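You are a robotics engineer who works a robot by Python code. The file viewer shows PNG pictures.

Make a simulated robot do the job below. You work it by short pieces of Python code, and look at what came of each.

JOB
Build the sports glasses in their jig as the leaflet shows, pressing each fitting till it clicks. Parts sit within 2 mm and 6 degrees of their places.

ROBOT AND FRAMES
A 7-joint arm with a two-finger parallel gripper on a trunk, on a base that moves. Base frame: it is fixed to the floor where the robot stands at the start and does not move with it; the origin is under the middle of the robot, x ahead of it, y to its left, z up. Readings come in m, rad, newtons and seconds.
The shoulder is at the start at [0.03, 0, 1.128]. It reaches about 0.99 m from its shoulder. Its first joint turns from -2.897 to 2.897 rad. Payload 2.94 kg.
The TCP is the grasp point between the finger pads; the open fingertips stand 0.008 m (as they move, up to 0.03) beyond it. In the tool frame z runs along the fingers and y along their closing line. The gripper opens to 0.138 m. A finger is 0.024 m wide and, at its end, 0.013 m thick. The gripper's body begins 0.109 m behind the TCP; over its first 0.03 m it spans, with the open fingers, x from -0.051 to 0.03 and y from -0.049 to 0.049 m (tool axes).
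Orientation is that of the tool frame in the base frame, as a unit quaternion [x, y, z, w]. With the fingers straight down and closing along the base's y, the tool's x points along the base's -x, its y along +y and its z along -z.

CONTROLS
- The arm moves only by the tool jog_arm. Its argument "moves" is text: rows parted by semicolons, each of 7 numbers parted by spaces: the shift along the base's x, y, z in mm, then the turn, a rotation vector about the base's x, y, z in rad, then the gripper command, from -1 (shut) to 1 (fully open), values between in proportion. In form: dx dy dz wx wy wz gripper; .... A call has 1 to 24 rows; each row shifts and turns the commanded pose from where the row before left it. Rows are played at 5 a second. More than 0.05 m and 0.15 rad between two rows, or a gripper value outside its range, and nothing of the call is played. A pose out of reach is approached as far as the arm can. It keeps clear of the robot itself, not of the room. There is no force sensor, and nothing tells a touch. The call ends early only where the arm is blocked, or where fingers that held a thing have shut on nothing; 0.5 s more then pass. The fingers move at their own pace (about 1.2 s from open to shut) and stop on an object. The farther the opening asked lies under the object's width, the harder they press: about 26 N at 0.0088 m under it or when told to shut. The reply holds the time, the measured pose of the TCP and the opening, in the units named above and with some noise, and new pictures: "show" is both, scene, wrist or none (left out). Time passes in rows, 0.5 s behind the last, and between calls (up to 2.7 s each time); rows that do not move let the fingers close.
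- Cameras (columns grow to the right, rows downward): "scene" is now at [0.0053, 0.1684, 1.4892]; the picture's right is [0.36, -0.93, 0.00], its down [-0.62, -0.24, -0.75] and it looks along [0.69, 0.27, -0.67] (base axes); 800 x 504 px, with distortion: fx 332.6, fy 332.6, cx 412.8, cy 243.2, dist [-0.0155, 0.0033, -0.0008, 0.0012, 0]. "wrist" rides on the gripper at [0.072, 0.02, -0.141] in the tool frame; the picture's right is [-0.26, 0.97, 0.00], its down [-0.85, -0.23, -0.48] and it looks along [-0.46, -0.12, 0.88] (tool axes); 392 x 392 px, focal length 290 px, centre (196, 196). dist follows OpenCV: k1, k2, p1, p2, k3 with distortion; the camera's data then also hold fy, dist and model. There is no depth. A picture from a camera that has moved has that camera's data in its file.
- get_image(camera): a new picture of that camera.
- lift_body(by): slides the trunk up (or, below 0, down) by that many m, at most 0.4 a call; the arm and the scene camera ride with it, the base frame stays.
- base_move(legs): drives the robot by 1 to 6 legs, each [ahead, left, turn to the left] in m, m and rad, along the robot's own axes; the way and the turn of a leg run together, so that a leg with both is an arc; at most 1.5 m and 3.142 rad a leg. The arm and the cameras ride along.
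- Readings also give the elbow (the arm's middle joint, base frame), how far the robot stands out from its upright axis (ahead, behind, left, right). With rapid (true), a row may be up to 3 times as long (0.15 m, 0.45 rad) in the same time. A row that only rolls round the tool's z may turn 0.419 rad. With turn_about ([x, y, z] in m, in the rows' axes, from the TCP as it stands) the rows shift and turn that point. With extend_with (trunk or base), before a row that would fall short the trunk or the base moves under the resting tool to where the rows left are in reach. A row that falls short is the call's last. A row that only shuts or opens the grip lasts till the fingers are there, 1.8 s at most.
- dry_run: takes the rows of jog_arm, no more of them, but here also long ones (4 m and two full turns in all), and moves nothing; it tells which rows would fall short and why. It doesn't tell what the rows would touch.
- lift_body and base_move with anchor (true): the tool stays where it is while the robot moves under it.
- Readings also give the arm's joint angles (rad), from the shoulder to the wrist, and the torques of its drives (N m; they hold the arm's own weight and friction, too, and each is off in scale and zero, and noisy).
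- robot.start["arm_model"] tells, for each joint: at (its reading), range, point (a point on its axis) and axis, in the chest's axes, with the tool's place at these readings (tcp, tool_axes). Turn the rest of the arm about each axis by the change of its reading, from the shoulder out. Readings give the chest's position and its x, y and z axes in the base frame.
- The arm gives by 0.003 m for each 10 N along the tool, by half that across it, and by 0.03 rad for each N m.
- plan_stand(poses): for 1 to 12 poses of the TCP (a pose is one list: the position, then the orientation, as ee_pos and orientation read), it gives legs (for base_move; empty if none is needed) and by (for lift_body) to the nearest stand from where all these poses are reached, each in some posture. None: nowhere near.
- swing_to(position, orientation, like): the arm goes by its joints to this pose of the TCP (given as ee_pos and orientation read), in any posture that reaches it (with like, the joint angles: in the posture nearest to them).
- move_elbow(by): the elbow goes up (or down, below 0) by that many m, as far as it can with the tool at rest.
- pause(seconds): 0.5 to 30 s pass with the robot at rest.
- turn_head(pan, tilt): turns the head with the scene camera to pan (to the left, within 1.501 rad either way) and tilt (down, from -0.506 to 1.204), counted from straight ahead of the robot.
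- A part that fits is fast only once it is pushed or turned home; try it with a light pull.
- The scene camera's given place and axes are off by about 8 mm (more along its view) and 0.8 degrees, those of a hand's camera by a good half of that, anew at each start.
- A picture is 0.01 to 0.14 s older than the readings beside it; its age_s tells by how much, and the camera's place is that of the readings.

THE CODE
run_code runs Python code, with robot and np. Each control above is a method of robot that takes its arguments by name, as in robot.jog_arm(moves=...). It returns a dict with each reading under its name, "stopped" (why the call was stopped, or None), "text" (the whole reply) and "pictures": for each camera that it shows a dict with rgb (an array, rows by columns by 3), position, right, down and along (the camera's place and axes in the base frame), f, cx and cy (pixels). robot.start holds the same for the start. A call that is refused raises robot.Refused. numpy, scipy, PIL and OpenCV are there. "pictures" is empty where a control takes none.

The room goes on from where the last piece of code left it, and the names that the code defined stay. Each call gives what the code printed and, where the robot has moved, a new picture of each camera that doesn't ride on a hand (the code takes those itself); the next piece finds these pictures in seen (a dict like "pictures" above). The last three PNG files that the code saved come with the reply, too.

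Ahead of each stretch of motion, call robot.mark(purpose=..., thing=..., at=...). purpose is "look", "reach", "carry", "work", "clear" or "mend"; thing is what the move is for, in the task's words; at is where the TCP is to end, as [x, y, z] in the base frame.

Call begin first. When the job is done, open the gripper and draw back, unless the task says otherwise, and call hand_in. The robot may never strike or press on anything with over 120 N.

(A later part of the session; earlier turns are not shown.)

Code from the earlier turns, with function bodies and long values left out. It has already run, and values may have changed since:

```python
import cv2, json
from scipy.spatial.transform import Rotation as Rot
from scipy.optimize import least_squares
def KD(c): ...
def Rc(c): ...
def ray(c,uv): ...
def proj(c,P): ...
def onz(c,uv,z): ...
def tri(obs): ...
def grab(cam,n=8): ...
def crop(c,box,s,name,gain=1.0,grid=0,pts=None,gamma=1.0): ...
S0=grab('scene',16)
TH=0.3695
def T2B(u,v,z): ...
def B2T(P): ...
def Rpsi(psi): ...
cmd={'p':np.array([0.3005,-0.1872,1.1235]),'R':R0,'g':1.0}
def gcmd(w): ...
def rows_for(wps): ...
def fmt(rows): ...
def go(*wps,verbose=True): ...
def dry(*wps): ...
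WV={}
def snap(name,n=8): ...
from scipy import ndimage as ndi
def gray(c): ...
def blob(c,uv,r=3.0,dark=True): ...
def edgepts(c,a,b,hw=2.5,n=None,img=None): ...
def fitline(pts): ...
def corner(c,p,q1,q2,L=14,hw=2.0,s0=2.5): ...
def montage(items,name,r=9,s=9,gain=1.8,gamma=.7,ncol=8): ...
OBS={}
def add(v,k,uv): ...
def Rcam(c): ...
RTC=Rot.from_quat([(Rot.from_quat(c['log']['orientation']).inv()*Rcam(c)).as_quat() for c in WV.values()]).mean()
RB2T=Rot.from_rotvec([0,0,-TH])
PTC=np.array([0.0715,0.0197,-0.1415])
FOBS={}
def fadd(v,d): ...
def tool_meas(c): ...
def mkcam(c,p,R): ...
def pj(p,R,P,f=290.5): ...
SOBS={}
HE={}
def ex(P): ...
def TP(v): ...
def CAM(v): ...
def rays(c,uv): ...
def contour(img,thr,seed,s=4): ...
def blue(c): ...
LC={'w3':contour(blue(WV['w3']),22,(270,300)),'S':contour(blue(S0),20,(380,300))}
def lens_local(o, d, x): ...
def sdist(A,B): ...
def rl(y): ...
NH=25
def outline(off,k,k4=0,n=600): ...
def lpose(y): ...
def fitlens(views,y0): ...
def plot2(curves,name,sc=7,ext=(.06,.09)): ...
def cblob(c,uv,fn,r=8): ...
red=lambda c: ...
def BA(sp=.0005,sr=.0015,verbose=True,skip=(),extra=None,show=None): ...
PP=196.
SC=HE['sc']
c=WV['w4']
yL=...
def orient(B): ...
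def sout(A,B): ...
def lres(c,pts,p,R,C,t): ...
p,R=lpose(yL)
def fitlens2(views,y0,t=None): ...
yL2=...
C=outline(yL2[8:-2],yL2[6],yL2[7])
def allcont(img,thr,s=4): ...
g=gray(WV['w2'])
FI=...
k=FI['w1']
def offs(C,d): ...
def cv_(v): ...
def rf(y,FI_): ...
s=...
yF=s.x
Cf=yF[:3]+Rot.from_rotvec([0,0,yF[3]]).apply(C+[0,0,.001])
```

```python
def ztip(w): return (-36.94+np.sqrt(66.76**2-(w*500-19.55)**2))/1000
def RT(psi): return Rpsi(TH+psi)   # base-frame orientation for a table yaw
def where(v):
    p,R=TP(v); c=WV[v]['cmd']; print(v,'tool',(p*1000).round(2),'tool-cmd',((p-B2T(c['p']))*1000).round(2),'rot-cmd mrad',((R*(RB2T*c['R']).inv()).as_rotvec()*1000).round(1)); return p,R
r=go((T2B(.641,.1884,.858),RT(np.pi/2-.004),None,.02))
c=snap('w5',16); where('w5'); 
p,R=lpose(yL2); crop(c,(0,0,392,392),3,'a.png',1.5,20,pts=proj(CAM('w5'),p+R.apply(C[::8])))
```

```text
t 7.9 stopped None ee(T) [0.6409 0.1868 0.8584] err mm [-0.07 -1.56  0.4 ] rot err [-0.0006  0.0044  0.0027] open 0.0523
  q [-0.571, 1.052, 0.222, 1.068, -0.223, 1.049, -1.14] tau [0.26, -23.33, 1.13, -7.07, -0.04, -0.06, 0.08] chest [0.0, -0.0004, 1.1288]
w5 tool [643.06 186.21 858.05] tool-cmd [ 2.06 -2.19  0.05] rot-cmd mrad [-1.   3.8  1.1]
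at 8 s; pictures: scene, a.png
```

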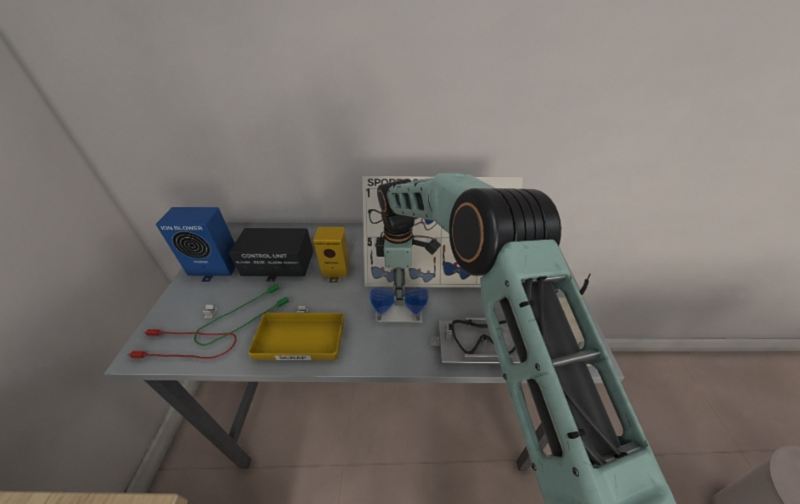

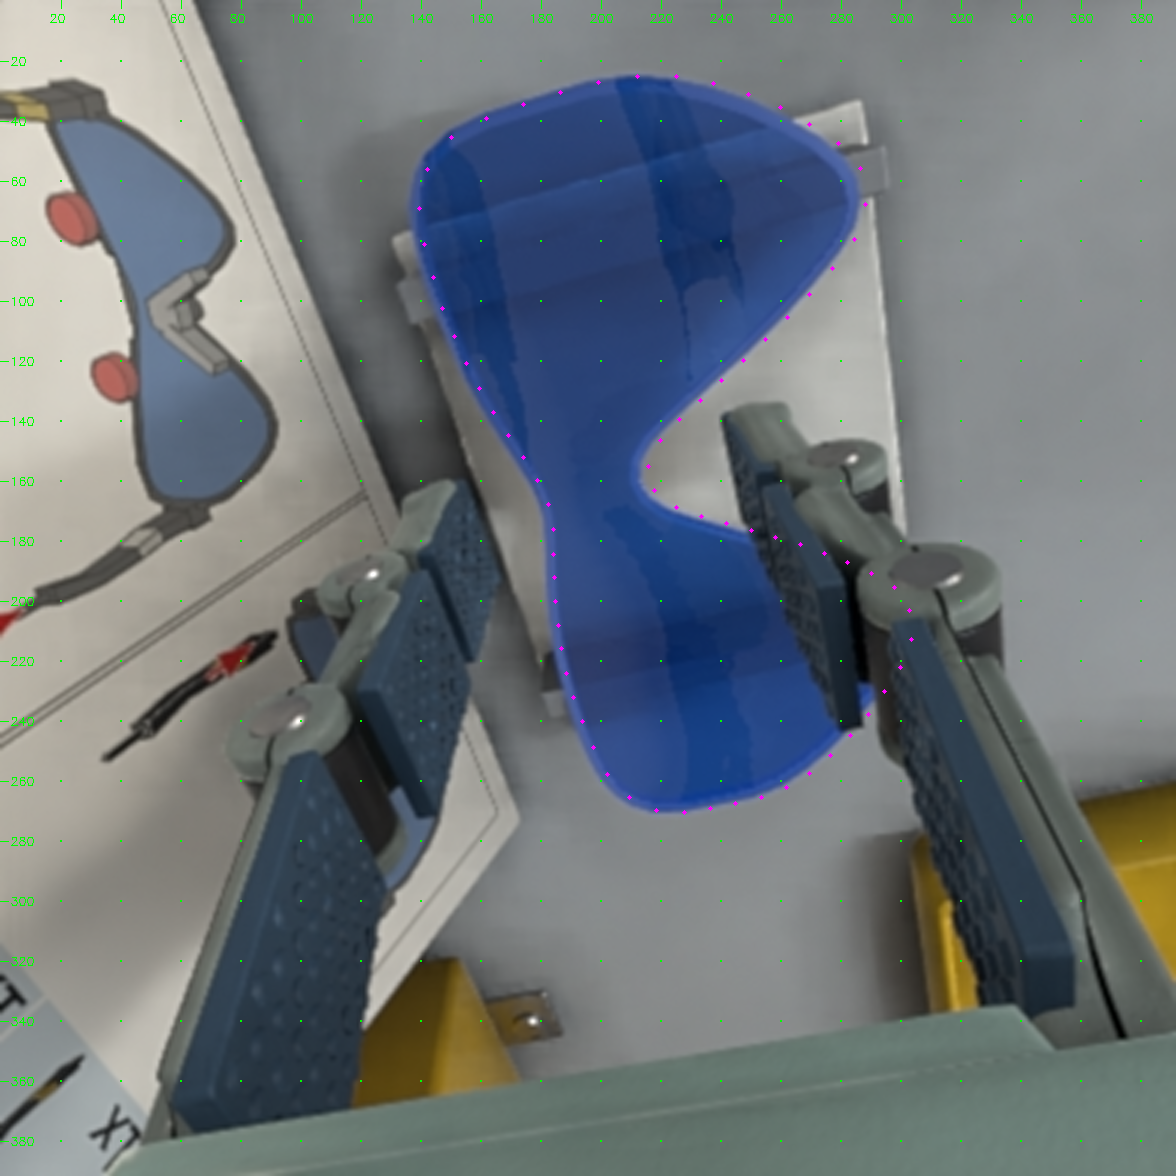

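```python
AM=robot.start['arm_model']
def FK(log,chest=True):
    q=np.array(log['joint angles'])-np.array(AM['at']); p=np.array(AM['tcp']); R=Rot.from_matrix(np.array(AM['tool_axes']).T)
    for i in range(6,-1,-1):
        r=Rot.from_rotvec(np.array(AM['axis'][i])/np.linalg.norm(AM['axis'][i])*q[i]); p=r.apply(p-AM['point'][i])+AM['point'][i]; R=r*R
    return B2T(p+(np.array(log['chest position']) if chest else [0,0,1.1286])),RB2T*R
c=WV['w5']
add('w5','l6R',cblob(c,(23,72),red,12));add('w5','l6L',cblob(c,(37.5,125),red,12));add('w5','lBL',corner(c,(173,273),(161,241),(140,317),25));add('w5','bFR',corner(c,(286.5,32.7),(268,37),(288.5,46),12,s0=1.5));add('w5','l56',(122,164.5))
for v,uv in (('w4',(172.7,307.5)),('w5',(177.3,339.8))): add(v,'xscrew',blob(WV[v],uv,3,False))
BA(sp=.003,sr=.004,extra=ex)
for v in WV:
    p,R=TP(v); l=WV[v]['log']; f=FK(l)
    print(v,'FK-',((f[0]-p)*1000).round(1),'rot: fk',((f[1]*R.inv()).as_rotvec()*1000).round(1),'ee',((RB2T*Rot.from_quat(l['orientation'])*R.inv()).as_rotvec()*1000).round(1),'cmd',((RB2T*WV[v]['cmd']['R']*R.inv()).as_rotvec()*1000).round(1),l['robot x, y, heading'],l['chest axes'][0], 'cam-FK',((tool_meas(WV[v])[0]-f[0])*1000).round(1),'ee-FK',((B2T(l['ee_pos'])-f[0])*1000).round(1))
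```

```text
cost 19.000303603884742 HE [-2.1248 -4.2506  3.0018 -5.4711  0.3101 -2.7892] sd [0.5283 0.5049 0.9972 3.6311 2.8583 1.0872] scene [ 1.6614  3.9327  9.4794 18.4392 11.1994 -0.4893]
w0 [ 0.7  -0.18 -0.73  0.31 -0.95 -1.32]  ee- [-1.02 -0.17  0.73]  cmd- [-0.7  -0.19  1.03]
w1 [-1.09 -0.78 -0.05 -0.12  0.31  0.87]  ee- [-0.33  2.19  0.3 ]  cmd- [1.07 0.81 1.3 ]
w2 [ 0.52 -0.05 -0.03  0.42  2.    0.69]  ee- [-0.57  1.34 -0.25]  cmd- [-2.21  0.27 -1.45]
w3 [ 1.57 -0.46 -0.97  0.59 -0.85  1.67]  ee- [0.4  0.84 0.38]  cmd- [1.45 0.32 0.58]
w4 [-0.27  0.53  0.42 -0.1  -0.65 -1.63]  ee- [-0.07  0.82  0.43]  cmd- [ 0.72 -0.02 -2.07]
w5 [-1.6   0.6   0.58 -1.5   1.01 -0.4 ]  ee- [-0.53  0.03 -0.23]  cmd- [-0.46  1.59 -0.63]
hL [558.06  13.81 829.98] [2.19 1.51 2.95]
hN [513.77 -16.22 826.37] [1.91 1.43 2.98]
hR [557.79 -46.51 829.99] [2.19 1.42 2.94]
jBL [573.17  88.1  810.72] [2.4  1.98 3.6 ]
jFL [459.04  89.26 808.23] [1.69 1.89 3.07]
jFR [ 457.65 -121.08  808.2 ] [1.73 1.62 3.1 ]
sL [524.54  65.58 854.84] [1.94 1.74 2.68]
sR [523.5  -98.01 854.84] [1.93 1.49 2.67]
tBL [ 645.74 -188.49  810.22] [4.11 2.01 4.36]
tFL [ 450.63 -188.65  806.39] [2.04 1.78 3.66]
tFR [ 449.93 -291.59  806.22] [2.13 2.37 3.68]
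tipW [ 625.19 -206.91  923.71] [3.45 2.   2.91]
tipY [ 624.52 -274.52  923.72] [3.44 2.47 2.91]
finger [11.9654 11.432   0.5252  1.9161 32.604 ] [(0.1379, np.float64(7.96)), (0.0994, np.float64(22.6)), (0.0523, np.float64(29.46))]
big res []
w0 FK- [-0.7 -0.3  2.2] rot: fk [-1.7  1.9  1.6] ee [ 0.  -0.3  0.3] cmd [-1.8  0.4  0.3] [-0.0001, 0.0008, 0.002] [1.0, 0.0, 0.0] cam-FK [-0.   0.5 -1.4] ee-FK [-0.4  0.1 -1.4]
w1 FK- [0.7 1.  1.6] rot: fk [ 0.  -1.  -2.7] ee [ 1.   0.8 -1.8] cmd [ 0.6 -1.1 -4.8] [-0.0001, 0.0008, 0.002] [1.0, 0.0, -0.0001] cam-FK [ 0.4 -0.2 -1.6] ee-FK [-1.1  1.2 -1.3]
w2 FK- [0.7 0.7 1.5] rot: fk [-1.  -3.4 -0.6] ee [ 0.  -2.3  0.4] cmd [-2.  -2.1 -2.6] [-0.0001, 0.0008, 0.002] [1.0, 0.0, 0.0001] cam-FK [-1.2 -0.6 -1.5] ee-FK [-1.3  0.6 -1.8]
w3 FK- [0.  1.4 0.7] rot: fk [ 0.   1.5 -0.6] ee [-1.9 -0.6 -0.8] cmd [ 1.3  2.5 -6.2] [-0.0001, 0.0008, 0.002] [1.0, 0.0, 0.0002] cam-FK [-1.6 -0.9  0.3] ee-FK [ 0.3 -0.5 -0.3]
w4 FK- [0.2 0.3 0.9] rot: fk [ 1.6  0.7 -1.4] ee [3.1 1.1 1.2] cmd [ 4.9 -5.   0.9] [-0.0001, 0.0008, 0.002] [1.0, 0.0, 0.0001] cam-FK [ 0.  -0.8 -1.3] ee-FK [-0.3  0.5 -0.4]
w5 FK- [-0.3 -0.1  0.3] rot: fk [ 0.3  0.3 -1.1] ee [ 1.9 -0.4  2. ] cmd [ 2.5 -4.8 -0.7] [-0.0001, 0.0008, 0.002] [1.0, 0.0, 0.0001] cam-FK [ 1.9 -0.5 -0.9] ee-FK [-0.2  0.2 -0.5]
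at 8 s; pictures: none, as the robot has not moved
```

```python
def cam_meas(c):
    Rt=Rcam(c)*RTC.inv(); return B2T(c['position']-Rt.apply(PTC)),RB2T*Rt
FKO=np.array([-.0003,0,-.001])
def tool_meas(c):
    l=c['log']; f=FK(l); m=cam_meas(c); e=(B2T(l['ee_pos']),RB2T*Rot.from_quat(l['orientation']))
    return .6*(f[0]+FKO)+.25*e[0]+.15*m[0],Rot.from_quat([f[1].as_quat(),e[1].as_quat(),m[1].as_quat()]).mean([.45,.3,.25])
BA(sp=.0004,sr=.001,extra=ex); SC=HE['sc']
def lenscont(v,p,R,seed=(200,100),tol=3):
    k=contour(blue(WV[v]),24,seed); e=lres(CAM(v),k,p,R,C,0); return k[abs(e)<tol]
LC['w5']=lenscont('w5',*lpose(yL2))
yL2=fitlens2([(cv_(v),LC[v][::8],.5 if v=='S' else 1) for v in LC],yL2)
C=outline(yL2[8:-2],yL2[6],yL2[7]); print(C.max(0),C.min(0),C[300])
yF=least_squares(rf,yF,args=({v:k[::8] for v,k in FI.items()},),x_scale=[.001,.001,.001,.01,.001,.001,.05],loss='cauchy',f_scale=.5).x;print('seat',yF)
where('w5')
crop(WV['w5'],(170,100,270,200),11,'a.png',1.6,10)
crop(WV['w5'],(0,20,110,200),7,'b.png',1.4,0)
```

```text
cost 22.462350078251248 HE [-2.3059 -4.158   2.882  -4.2983 -0.5254 -2.783 ] sd [0.3677 0.3051 0.8521 1.7383 1.5989 0.9026] scene [ 2.4245  4.449  10.1895 17.6309 11.3792  1.1296]
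w0 [ 0.12  0.06  0.13  0.2  -0.6  -0.04]  ee- [-0.21 -0.05 -0.39]  cmd- [ 0.11 -0.07 -0.09]
w1 [-0.2  -0.15 -0.13 -0.08  0.27  0.11]  ee- [-0.46  1.06 -0.04]  cmd- [ 0.94 -0.32  0.96]
w2 [-0.08  0.08 -0.18 -0.05  0.53 -0.2 ]  ee- [-0.52  0.5  -0.34]  cmd- [-2.16 -0.57 -1.54]
w3 [ 0.3  -0.21  0.09 -0.   -0.43  0.12]  ee- [ 0.38 -0.05  0.22]  cmd- [ 1.43 -0.57  0.42]
w4 [-0.16 -0.1  -0.17 -0.08  0.07 -0.15]  ee- [0.12 0.62 0.63]  cmd- [ 0.9  -0.23 -1.87]
w5 [ 0.02  0.33  0.26 -0.03  0.04 -0.03]  ee- [-0.28 -0.14  0.08]  cmd- [-0.22  1.42 -0.32]
hL [557.8   14.47 830.71] [0.72 0.35 1.51]
hN [513.55 -15.45 827.23] [0.54 0.3  1.5 ]
hR [557.5  -45.74 830.72] [0.72 0.36 1.5 ]
jBL [573.08  88.64 811.11] [1.36 1.   2.79]
jFL [459.08  89.86 808.75] [0.41 0.67 1.71]
jFR [ 457.5  -120.1   808.75] [0.57 0.65 1.67]
sL [524.42  66.21 855.35] [0.53 0.49 1.35]
sR [523.29 -97.11 855.36] [0.62 0.44 1.33]
tBL [ 646.58 -188.33  808.82] [2.49 0.95 2.71]
tFL [ 450.96 -188.36  804.56] [0.88 0.69 1.83]
tFR [ 450.11 -291.88  804.44] [0.94 1.03 1.81]
tipW [ 625.91 -206.72  922.95] [1.71 0.81 1.58]
tipY [ 625.16 -274.58  922.96] [1.72 1.09 1.57]
finger [11.9652 11.4224  0.5467  1.9126 32.6812] [(0.1379, np.float64(7.97)), (0.0994, np.float64(22.64)), (0.0523, np.float64(29.52))]
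big res []
[  0.6563   0.1887   0.8174  -0.008    0.0009   0.0012   2.8512 205.2333] [ 0.0009 -0.1674] 0.35655785235554843
[0.007  0.0754 0.0228] [-0.0737 -0.0754  0.    ] [-0.023  0.     0.   ]
seat [ 0.5454 -0.0154  0.8224 -0.0056  0.0023  0.0028  0.9781]
w5 tool [641.22 186.98 858.32] tool-cmd [ 0.22 -1.42  0.32] rot-cmd mrad [-1.4  4.6  0.9]
at 8 s; pictures: a.png, b.png
```

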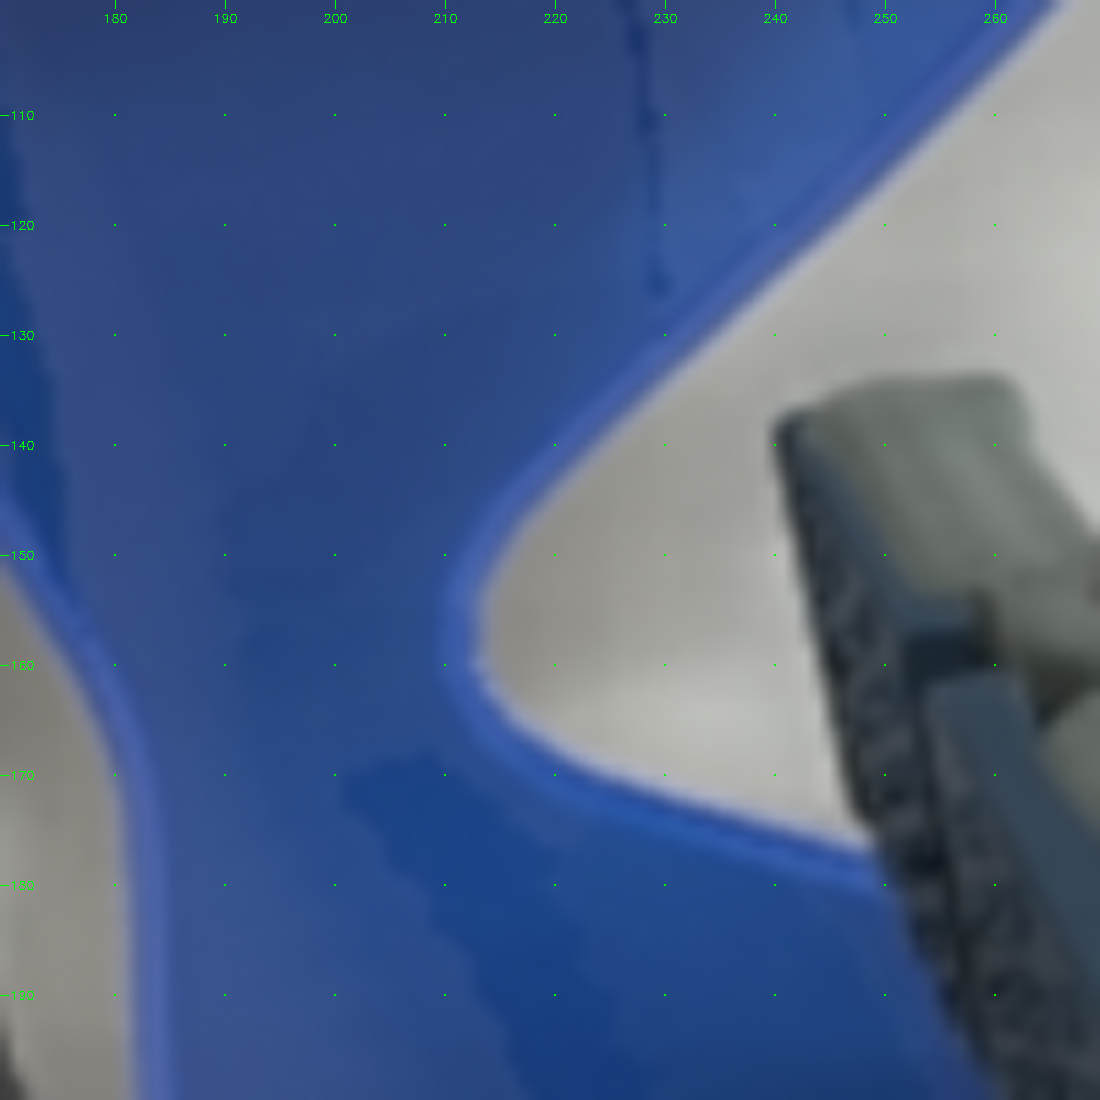

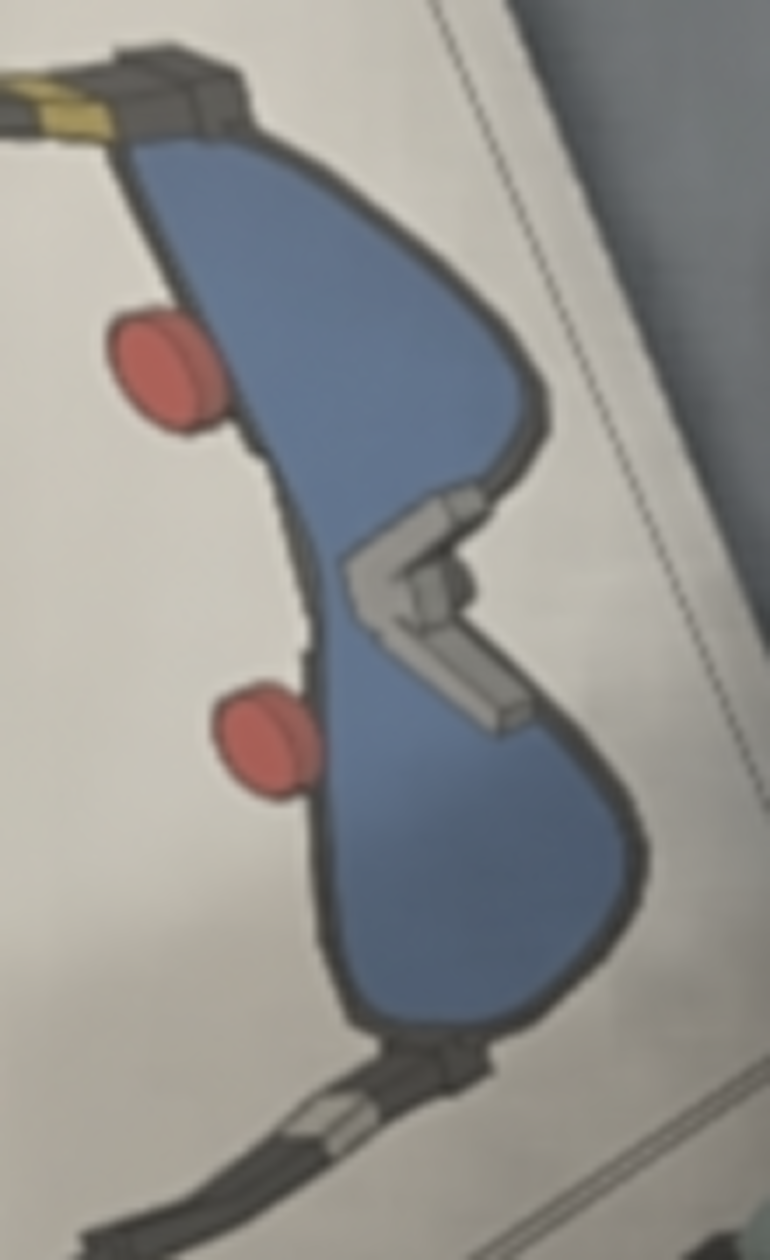

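```python
r=go((T2B(.641,.1898,.8442),RT(np.pi/2-.007),gcmd(.045),.007),(None,None,gcmd(.028),1))
c=snap('w6',16); where('w6'); 
p,R=lpose(yL2); crop(c,(0,0,392,392),3,'a.png',1.5,20,pts=proj(CAM('w6'),p+R.apply(C[::8])))
```

```text
t 9.1 stopped None ee(T) [0.6402 0.1886 0.8435] err mm [-0.77 -1.19 -0.7 ] rot err [-0.0006  0.0044  0.0057] open 0.0357
  q [-0.574, 1.073, 0.22, 1.07, -0.227, 1.025, -1.136] tau [-0.2, -23.05, 1.39, -6.89, -0.07, 0.01, 0.05] chest [0.0001, -0.0003, 1.1288]
w6 tool [640.4  188.13 843.57] tool-cmd [-0.6  -1.67 -0.63] rot-cmd mrad [-1.8  3.8  4.4]
at 9 s; pictures: scene, a.png
```

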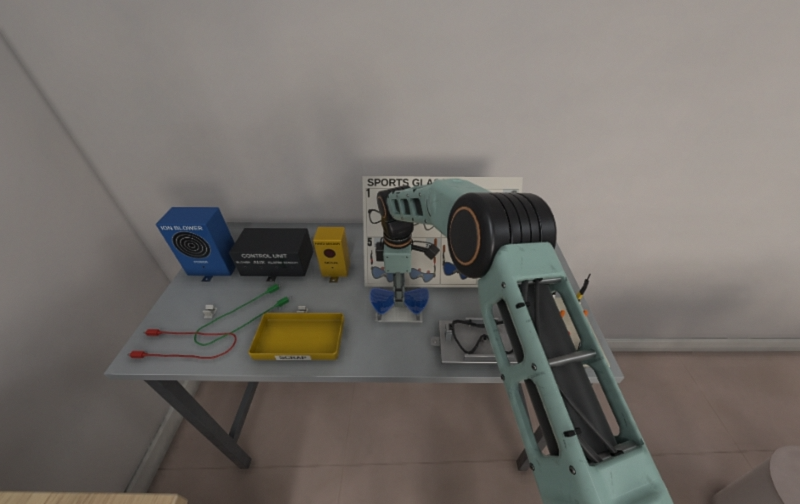

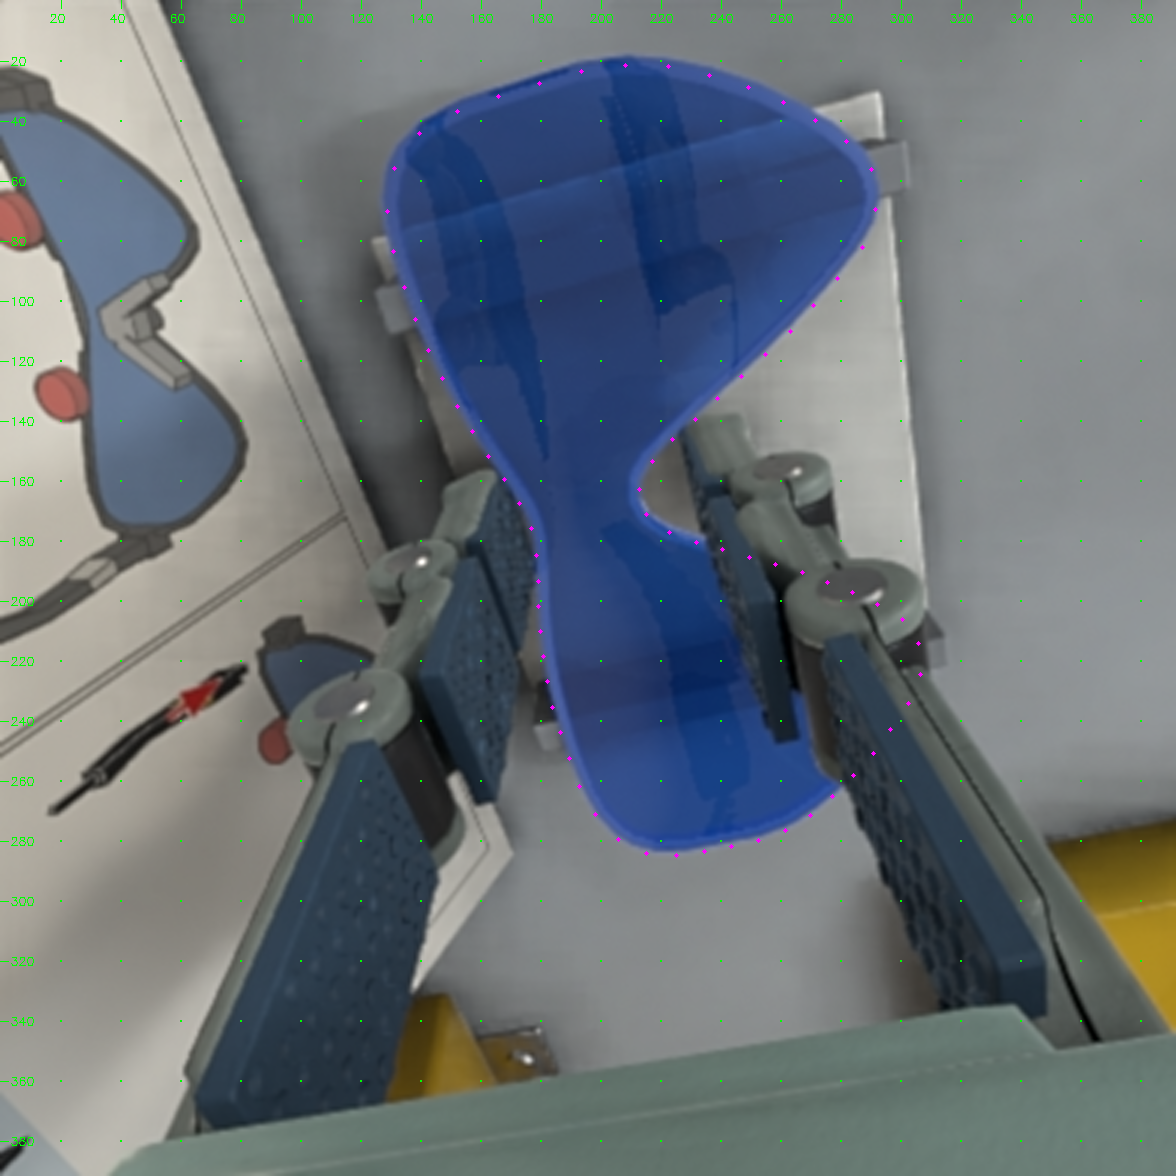

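```python
def path(pts,psi=None,g=None,n=None,rad=.03,vmax=.04,gspan=(0,1),rspan=(0,1),R1=None):
    # pts in table coords; rounded corners, eased speed; returns waypoints for go()
    P=[B2T(cmd['p'])]+[np.array(p,float) for p in pts]; Q=[P[0]]
    for i in range(1,len(P)-1):
        a,b=P[i-1]-P[i],P[i+1]-P[i]; la,lb=np.linalg.norm(a),np.linalg.norm(b)
        ri=rad[i-1] if np.ndim(rad) else rad
        A=P[i]+a/la*min(ri,la*(.9 if i==1 else .5));B=P[i]+b/lb*min(ri,lb*(.9 if i==len(P)-2 else .5))
        Q+=[(1-t)**2*A+2*t*(1-t)*P[i]+t*t*B for t in np.linspace(0,1,12)]
    Q=np.array(Q+[P[-1]]); s=np.r_[0,np.cumsum(np.linalg.norm(np.diff(Q,axis=0),axis=1)+1e-9)]
    Ra=cmd['R']; Rb=R1 if R1 is not None else (Ra if psi is None else RT(psi)); rv=(Rb*Ra.inv()).as_rotvec()
    n=n or int(max(2,np.ceil(s[-1]/vmax*1.4),np.ceil(np.linalg.norm(rv)/.14/(rspan[1]-rspan[0]))))
    out=[]; g0=cmd['g']; g1=g0 if g is None else gcmd(g)
    for i in range(1,n+1):
        t=i/n; e=.25*t+.75*(3*t*t-2*t**3); p=[np.interp(e*s[-1],s,Q[:,k]) for k in range(3)]
        fr=np.clip((t-rspan[0])/(rspan[1]-rspan[0]),0,1); fg=np.clip((t-gspan[0])/(gspan[1]-gspan[0]),0,1)
        out.append((T2B(*p),Rot.from_rotvec(rv*fr)*Ra,g0+(g1-g0)*fg,.0499))
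    return out
def lens_in_tool(v,x0=None,seed=(200,100)):
    c=mkcam(WV[v],HE['pc'],HE['Rc'])
    Rl0=(RB2T*RT(np.pi/2)).inv()
    x0=np.array([0,-.0155,.026,0,0,0]) if x0 is None else x0
    k=contour(blue(WV[v]),24,seed)[::6]
    k=k[~((k[:,0]>224)&(k[:,1]>135)&(k[:,1]<265))]
    f=lambda x: lres(c,k,x[:3],Rot.from_rotvec(x[3:])*Rl0,C,yL2[-2])-yL2[-1]
    s=least_squares(f,x0,x_scale=.001,loss='soft_l1',f_scale=.5); s=least_squares(f,s.x,x_scale=.001,loss='cauchy',f_scale=.4)
    print('lens in tool',s.x*1000,np.median(abs(s.fun))); return s.x[:3],Rot.from_rotvec(s.x[3:])*Rl0
lens_in_tool('w6')
robot.mark(purpose='carry',thing='lens',at=list(T2B(.530,-.0154,.858)))
r=go(*path([(.641,.19,.905),(.530,-.0154,.91),(.530,-.0154,.878)],rad=.035))
c=snap('w7',16); pt,Rt=where('w7'); pl,Rl=lens_in_tool('w7')
print('lens at',pt+Rt.apply(pl),(Rt*Rl).as_rotvec())
crop(c,(0,0,392,392),3,'a.png',1.8,20,gamma=.8,pts=proj(CAM('w7'),[HE['P'][k] for k in ('hN','hL','hR','sL','sR','jFL','jFR','jBL')]))
```

```text
lens in tool [  0.3079 -15.7407  26.279   -5.4198   2.1457   1.5281] 0.15269754741603558
t 11.8 stopped None ee(T) [ 0.5302 -0.0133  0.8794] err mm [0.19 2.13 1.4 ] rot err [-0.0006  0.0044  0.0057] open 0.0351
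  q [-0.202, 0.667, 0.213, 1.766, -0.199, 0.735, -1.417] tau [-0.11, -17.84, 0.85, -5.74, -0.1, -0.05, 0.07] chest [0.0, -0.0003, 1.1286]
w7 tool [529.58 -13.97 879.16] tool-cmd [-0.42  1.43  1.16] rot-cmd mrad [-1.5  4.7  4. ]
lens in tool [  0.551  -15.5836  25.9229  -5.3892   3.123    2.7101] 0.27506815399296614
lens at [ 0.545  -0.0146  0.8532] [-0.0046  0.0101 -0.0057]
at 12 s; pictures: scene, a.png
```

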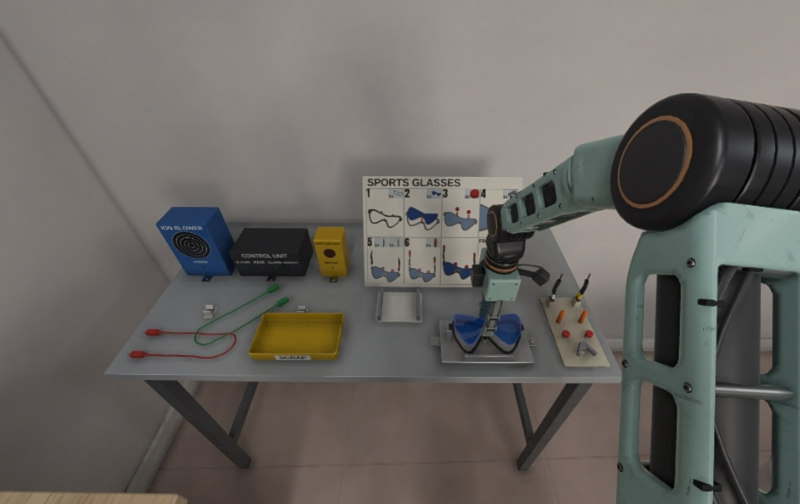

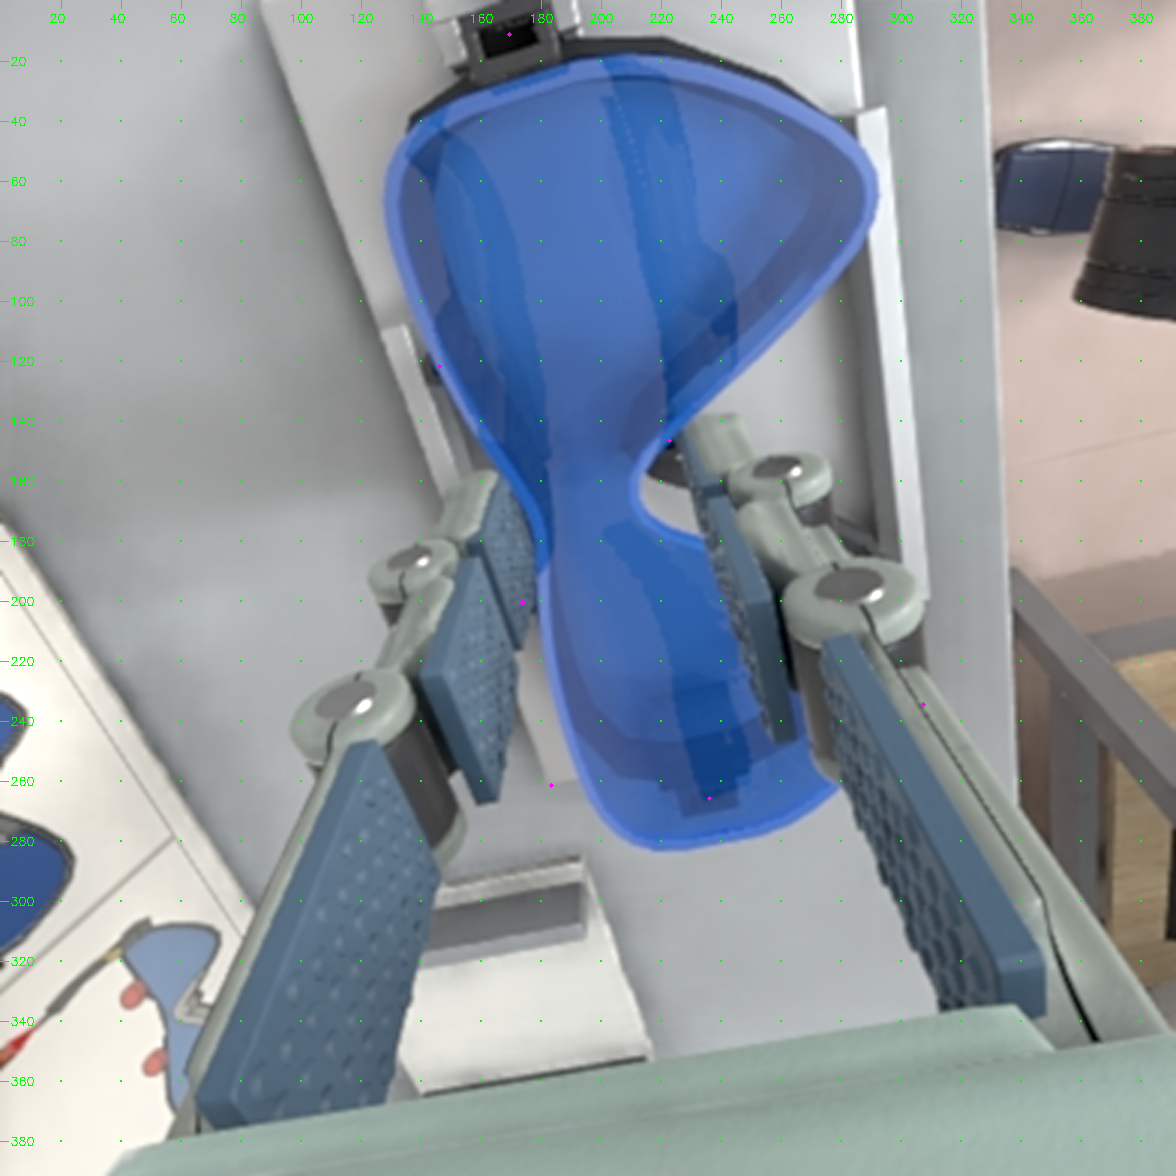

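```python
def sock(v,k,hu=.0045,hv=.0022,init=None):
    c=WV[v]; cam=CAM(v); P=HE['P'][k]
    Q=proj(cam,P+np.array([[hu,hv,0],[-hu,hv,0],[-hu,-hv,0],[hu,-hv,0]])); 
    if init is not None: Q+=np.array(init)-Q.mean(0)
    I=np.sqrt(np.clip(gray(c),0,None))
    for it in range(3):
        ls=[fitline(edgepts(c,Q[i]*.8+Q[(i+1)%4]*.2,Q[i]*.2+Q[(i+1)%4]*.8,1.8 if it==0 else 1.4,n=8,img=I)) for i in range(4)]
        mids=[]
        Qn=[]
        L2=[]
        for i in range(4):
            a,b=Q[i],Q[(i+1)%4]; m=(a+b)/2; m=m-(ls[i][:2]@m+ls[i][2])*ls[i][:2]; t=(b-a)/np.linalg.norm(b-a); n=np.array([-t[1],t[0]]); L2.append(np.r_[n,-n@m])
        Q=np.array([(lambda x:x[:2]/x[2])(np.cross(L2[i-1],L2[i])) for i in range(4)])
    W=np.array([onz(cam,q,P[2]) for q in Q]); print(v,k,'size',(W.max(0)-W.min(0))[:2]*1000,'shift',(W.mean(0)-P)*1000)
    return proj(cam,W.mean(0))[0]
for v,k in [('w2','sR'),('w2','sL'),('w3','sL'),('w7','sR')]: uv=sock(v,k); print(uv,OBS.get((v,k))); add(v,k,uv)
c=WV['w7']
add('w7','l6R',cblob(c,(44,331),red,7));add('w7','l6L',cblob(c,(51,353.5),red,7));add('w7','l67',(57,278.7))
add('w7','jBL',corner(c,(182.5,261),(173,238),(191,259),12,s0=1.5));add('w7','bFR',corner(c,(193.5,284.7),(160,291),(203,315),20))
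montage([(v+k,WV[v],uv) for (v,k),uv in OBS.items() if v=='w7'],'a.png',r=12,gain=1.6,gamma=.8,ncol=6)
BA(sp=.0004,sr=.001,extra=ex,show=2); SC=HE['sc']
yF=least_squares(rf,yF,args=({v:k[::8] for v,k in FI.items()},),x_scale=[.001,.001,.001,.01,.001,.001,.05],loss='cauchy',f_scale=.5).x;print('seat',yF)
pt,Rt=where('w7'); pl,Rl=lens_in_tool('w7'); print('lens at',pt+Rt.apply(pl),(Rt*Rl).as_rotvec())
```

```text
w2 sR size [8.0351 3.392 ] shift [0.1102 0.047  0.    ]
[ 82.1612 184.7505] [ 82.0684 184.5568]
w2 sL size [8.4275 3.6229] shift [0.0525 0.0118 0.    ]
[296.8986 170.3694] [296.8762 170.2745]
w3 sL size [8.3004 3.4926] shift [0.1105 0.0339 0.    ]
[215.6564 155.4534] [215.7213 155.3663]
w7 sR size [8.6745 4.265 ] shift [0.3441 0.2703 0.    ]
[168.7894  11.5687] None
cost 27.679122783748536 HE [-2.1877 -4.2072  2.9605 -5.0581 -0.0255 -3.0354] sd [0.3472 0.2778 0.8326 1.6325 1.4265 0.8699] scene [ 2.1695  4.0538 10.4739 17.7952 10.567   0.9813]
w5 [ 0.09  0.33  0.24 -0.01 -0.02  0.09]  ee- [-0.35 -0.14  0.1 ]  cmd- [-0.29  1.42 -0.3 ]
w7 [-0.3  -0.09  0.11  0.08  0.07  0.48]  ee- [0.92 0.79 0.14]  cmd- [ 0.73 -1.34 -1.26]
hL [557.85  14.55 830.87] [0.58 0.31 1.34]
hN [513.65 -15.36 827.3 ] [0.44 0.27 1.35]
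hR [557.56 -45.61 830.87] [0.58 0.33 1.33]
jBL [573.62  89.01 810.29] [0.57 0.62 1.44]
jFL [459.2   89.94 808.69] [0.37 0.61 1.59]
jFR [ 457.67 -120.01  808.71] [0.51 0.6  1.55]
sL [524.55  66.25 855.49] [0.38 0.39 1.11]
sR [523.41 -96.91 855.52] [0.38 0.32 1.08]
tBL [ 646.88 -188.16  808.89] [2.46 0.91 2.68]
tFL [ 451.21 -188.29  804.5 ] [0.86 0.66 1.82]
tFR [ 450.41 -291.84  804.38] [0.92 1.   1.8 ]
tipW [ 626.09 -206.55  923.07] [1.69 0.78 1.57]
tipY [ 625.38 -274.42  923.08] [1.7  1.06 1.56]
finger [11.9664 11.4295  0.536   1.9192 32.6318] [(0.1379, np.float64(7.97)), (0.0994, np.float64(22.62)), (0.0523, np.float64(29.49))]
big res [(('w7', 'bFR'), array([ 1.3, -0.2])), (('S', 'jBL'), array([0.1, 0.8]))]
seat [ 0.5456 -0.0154  0.8223 -0.0055  0.0023  0.0028  0.9759]
w7 tool [529.27 -14.06 879.26] tool-cmd [-0.73  1.34  1.26] rot-cmd mrad [-1.4  4.8  4.5]
lens in tool [  0.5206 -15.5831  25.9487  -5.4989   2.3082   2.2464] 0.2750681517480901
lens at [ 0.5447 -0.0147  0.8532] [-0.0037  0.0103 -0.0048]
at 12 s; pictures: a.png
```

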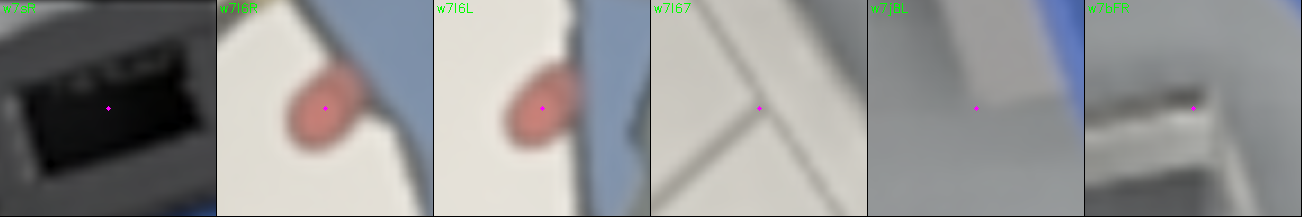

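```python
del OBS[('w7','bFR')]; add('w7','jBL',(183.3,261.2))
def rel(d=(0,0,0),w=(0,0,0),g=None,step=.01):
    return (cmd['p']+T2B(*(np.array(d)/1000)),Rot.from_rotvec(T2B(*w))*cmd['R'],None if g is None else gcmd(g),step)
r=go(rel((.6,-.8,-20.5),(.003,-.008,-.0007),step=.007))
c=snap('w8',16); pt,Rt=where('w8'); pl,Rl=lens_in_tool('w8')
print('lens at',pt+Rt.apply(pl),(Rt*Rl).as_rotvec())
crop(c,(0,0,392,392),3,'a.png',1.8,20,gamma=.8,pts=proj(CAM('w8'),[HE['P'][k] for k in ('hN','hL','hR','sL','sR','jFL','jFR','jBL','l6R','l6L','l67')]))
```

```text
t 12.7 stopped None ee(T) [ 0.5307 -0.0152  0.8589] err mm [0.13 1.   1.4 ] rot err [-0.0068  0.003  -0.0048] open 0.0351
  q [-0.208, 0.703, 0.201, 1.773, -0.211, 0.681, -1.401] tau [-0.7, -18.25, 0.93, -5.49, -0.11, -0.1, 0.03] chest [0.0002, -0.0003, 1.1286]
w8 tool [530.9  -15.89 858.82] tool-cmd [0.3  0.31 1.32] rot-cmd mrad [-5.9  2.9 -4.6]
lens in tool [  0.6173 -15.6225  25.1092  -4.8614   8.6981   2.8525] 0.25625608522468046
lens at [ 0.5466 -0.0168  0.8338] [-0.0115 -0.0002 -0.0152]
at 13 s; pictures: scene, a.png
```

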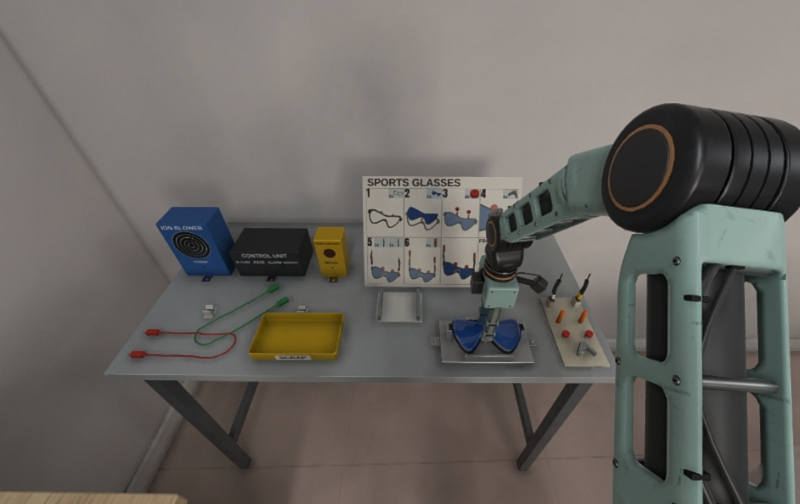

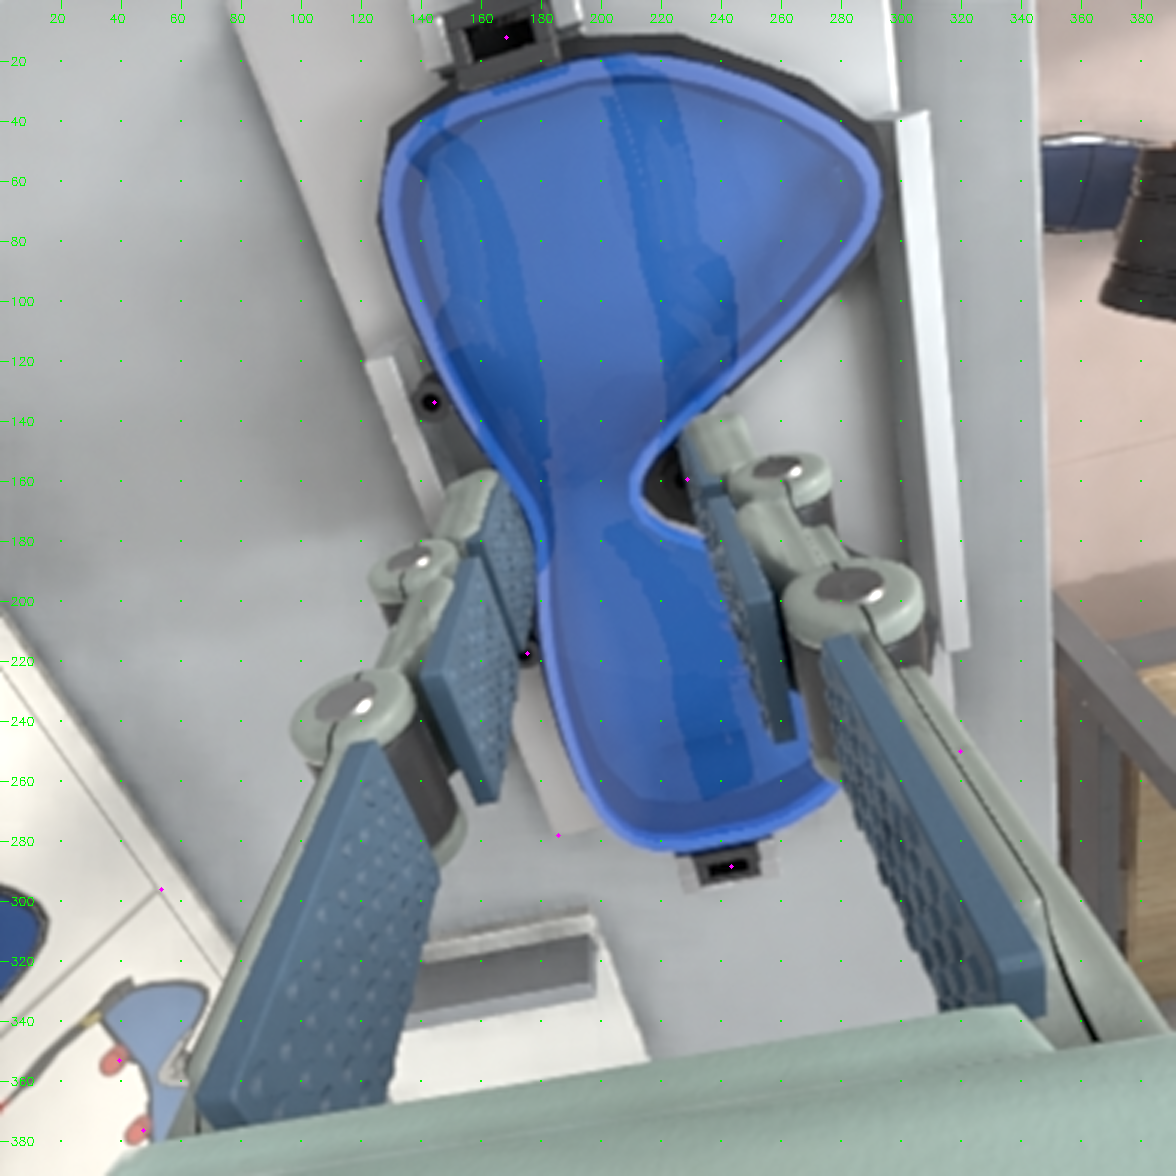

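```python
def addholes(v,keys,r=None):
    for k in keys:
        cam=CAM(v); uv=proj(cam,HE['P'][k])[0]
        if k[0]=='h':
            d=np.linalg.norm(HE['P'][k]-cam['position']); u2=blob(WV[v],uv,r or 290*.0027/d); print(k,(u2-uv).round(2))
        else: u2=sock(v,k,hu=.0043,hv=.002)
        add(v,k,u2)
addholes('w8',['hR','hL','sL','sR'])
c=WV['w8']; add('w8','l6R',cblob(c,(37,353),red,7));add('w8','l67',(52,296.3))
montage([(v+k,WV[v],uv) for (v,k),uv in OBS.items() if v=='w8'],'a.png',r=12,gain=2.2,gamma=.7,ncol=6)
BA(sp=.0004,sr=.001,extra=ex,show=2); SC=HE['sc']
yF=least_squares(rf,yF,args=({v:k[::8] for v,k in FI.items()},),x_scale=[.001,.001,.001,.01,.001,.001,.05],loss='cauchy',f_scale=.5).x;print('seat',yF)
pt,Rt=where('w8'); pl,Rl=lens_in_tool('w8'); print('lens at',pt+Rt.apply(pl),(Rt*Rl).as_rotvec())
pl,Rl=lens_in_tool('w6'); print('lens at (w6 grip)',pt+Rt.apply(pl),(Rt*Rl).as_rotvec())
crop(c,(115,0,310,300),4,'b.png',2,0,gamma=.7,pts=proj(CAM('w8'),pt+Rt.apply(pl+Rl.apply(C[::8]))))
```

```text
hR [-1.02  0.27]
hL [-0.49  1.12]
w8 sL size [8.528  3.2626] shift [0.6018 0.3041 0.    ]
w8 sR size [8.9809 4.2173] shift [ 0.6526 -0.4353  0.    ]
cost 27.420999668598277 HE [-2.3342 -4.3034  3.0333 -4.4843  0.3302 -3.0518] sd [0.3383 0.2558 0.8268 1.6067 1.276  0.8624] scene [ 2.7983  4.235   9.2936 18.0638 11.2295  0.7688]
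w7 [-0.09 -0.19  0.12  0.09 -0.03  0.02]  ee- [0.7  0.89 0.12]  cmd- [ 0.51 -1.24 -1.28]
w8 [-0.5   0.25 -0.61 -0.15  0.25  0.29]  ee- [0.33 0.45 0.69]  cmd- [ 0.2  -0.56 -0.71]
hL [557.48  14.51 831.68] [0.33 0.29 1.02]
hN [513.54 -15.38 827.81] [0.36 0.26 1.21]
hR [557.31 -45.56 831.53] [0.34 0.27 1.02]
jBL [572.81  88.46 811.54] [0.57 0.62 1.43]
jFL [459.19  89.71 809.06] [0.34 0.58 1.54]
jFR [ 457.74 -119.88  809.04] [0.48 0.58 1.49]
sL [524.58  66.19 855.39] [0.27 0.35 0.97]
sR [523.6  -96.95 855.42] [0.31 0.29 0.98]
tBL [ 646.75 -187.98  809.04] [2.44 0.89 2.67]
tFL [ 451.31 -188.16  804.5 ] [0.85 0.64 1.81]
tFR [ 450.52 -291.66  804.36] [0.9  0.98 1.8 ]
tipW [ 626.12 -206.43  923.04] [1.68 0.76 1.56]
tipY [ 625.38 -274.26  923.04] [1.68 1.04 1.55]
finger [11.9531 11.4125  0.4831  1.8496 32.6308] [(0.1379, np.float64(7.95)), (0.0994, np.float64(22.57)), (0.0523, np.float64(29.41))]
big res [(('w3', 'l67'), array([0.2, 0.9])), (('S', 'jBL'), array([0.2, 0.8]))]
seat [ 0.5455 -0.0154  0.8223 -0.005   0.0024  0.0024  0.968 ]
w8 tool [530.4  -15.64 858.21] tool-cmd [-0.2   0.56  0.71] rot-cmd mrad [-6.   3.2 -4.3]
lens in tool [  0.5427 -15.6335  25.2284  -5.3034   9.1739   2.6675] 0.25625608100411834
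lens at [ 0.5462 -0.0165  0.8331] [-0.0121  0.0005 -0.0147]
lens in tool [  0.2031 -15.7504  26.424   -5.9723   1.8062   0.8813] 0.15269754604016925
lens at (w6 grip) [ 0.5463 -0.0161  0.8319] [-0.0048  0.0011 -0.0129]
at 13 s; pictures: a.png, b.png
```

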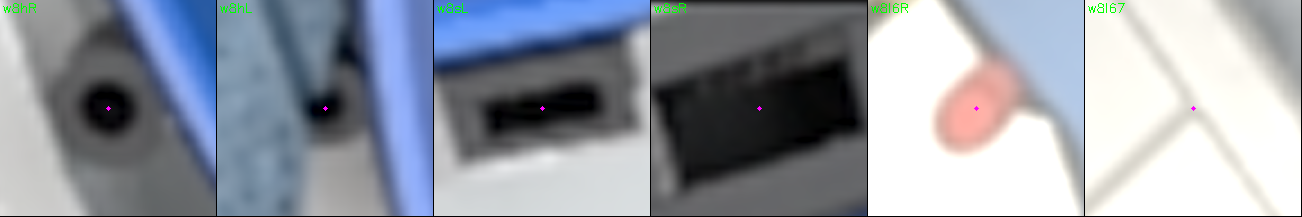

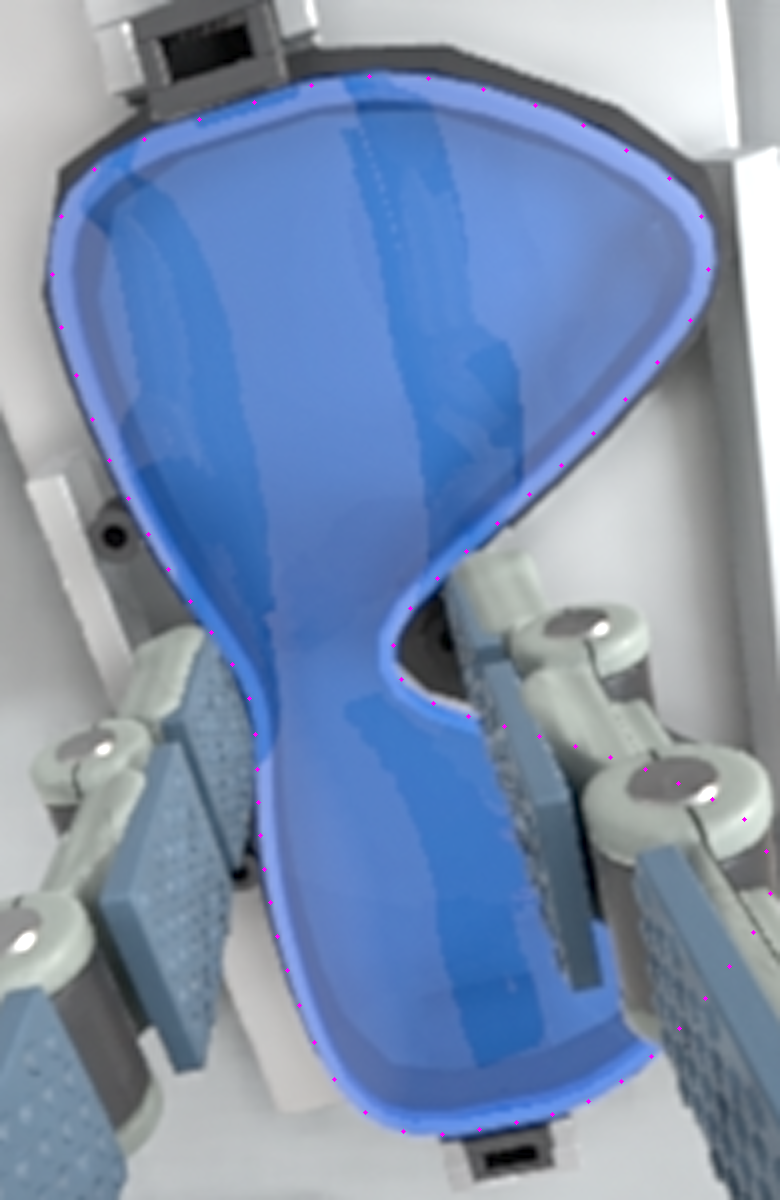

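```python
r=go(rel((-.8,.4,-.5),(.002,0,.008)),rel(),rel(),rel(g=.039))
c=snap('w9',16); pt,Rt=where('w9'); pl,Rl=lens_in_tool('w9',np.array([0,-.0155,.033,0,0,0]))
print('lens at',pt+Rt.apply(pl),(Rt*Rl).as_rotvec())
crop(c,(100,0,330,310),4,'a.png',2,20,gamma=.7,pts=proj(CAM('w9'),[HE['P'][k] for k in ('hN','hL','hR','sL','sR')]))
```

```text
t 13.8 stopped None ee(T) [ 0.5296 -0.0156  0.8588] err mm [-1.    0.58  1.3 ] rot err [-0.0052  0.0041 -0.0048] open 0.0389
  q [-0.206, 0.705, 0.202, 1.775, -0.211, 0.681, -1.403] tau [-0.59, -17.5, 0.91, -5.73, -0.13, -0.2, 0.09] chest [0.0, -0.0003, 1.1286]
w9 tool [529.55 -16.23 857.94] tool-cmd [-1.05 -0.03  0.44] rot-cmd mrad [-4.7  5.2 -4. ]
lens in tool [  1.0442 -17.1557  29.5319  29.0649   8.2604  13.3758] 0.25530244187844725
lens at [ 0.5468 -0.0175  0.8285] [-0.0102 -0.0318 -0.025 ]
at 14 s; pictures: scene, a.png
```

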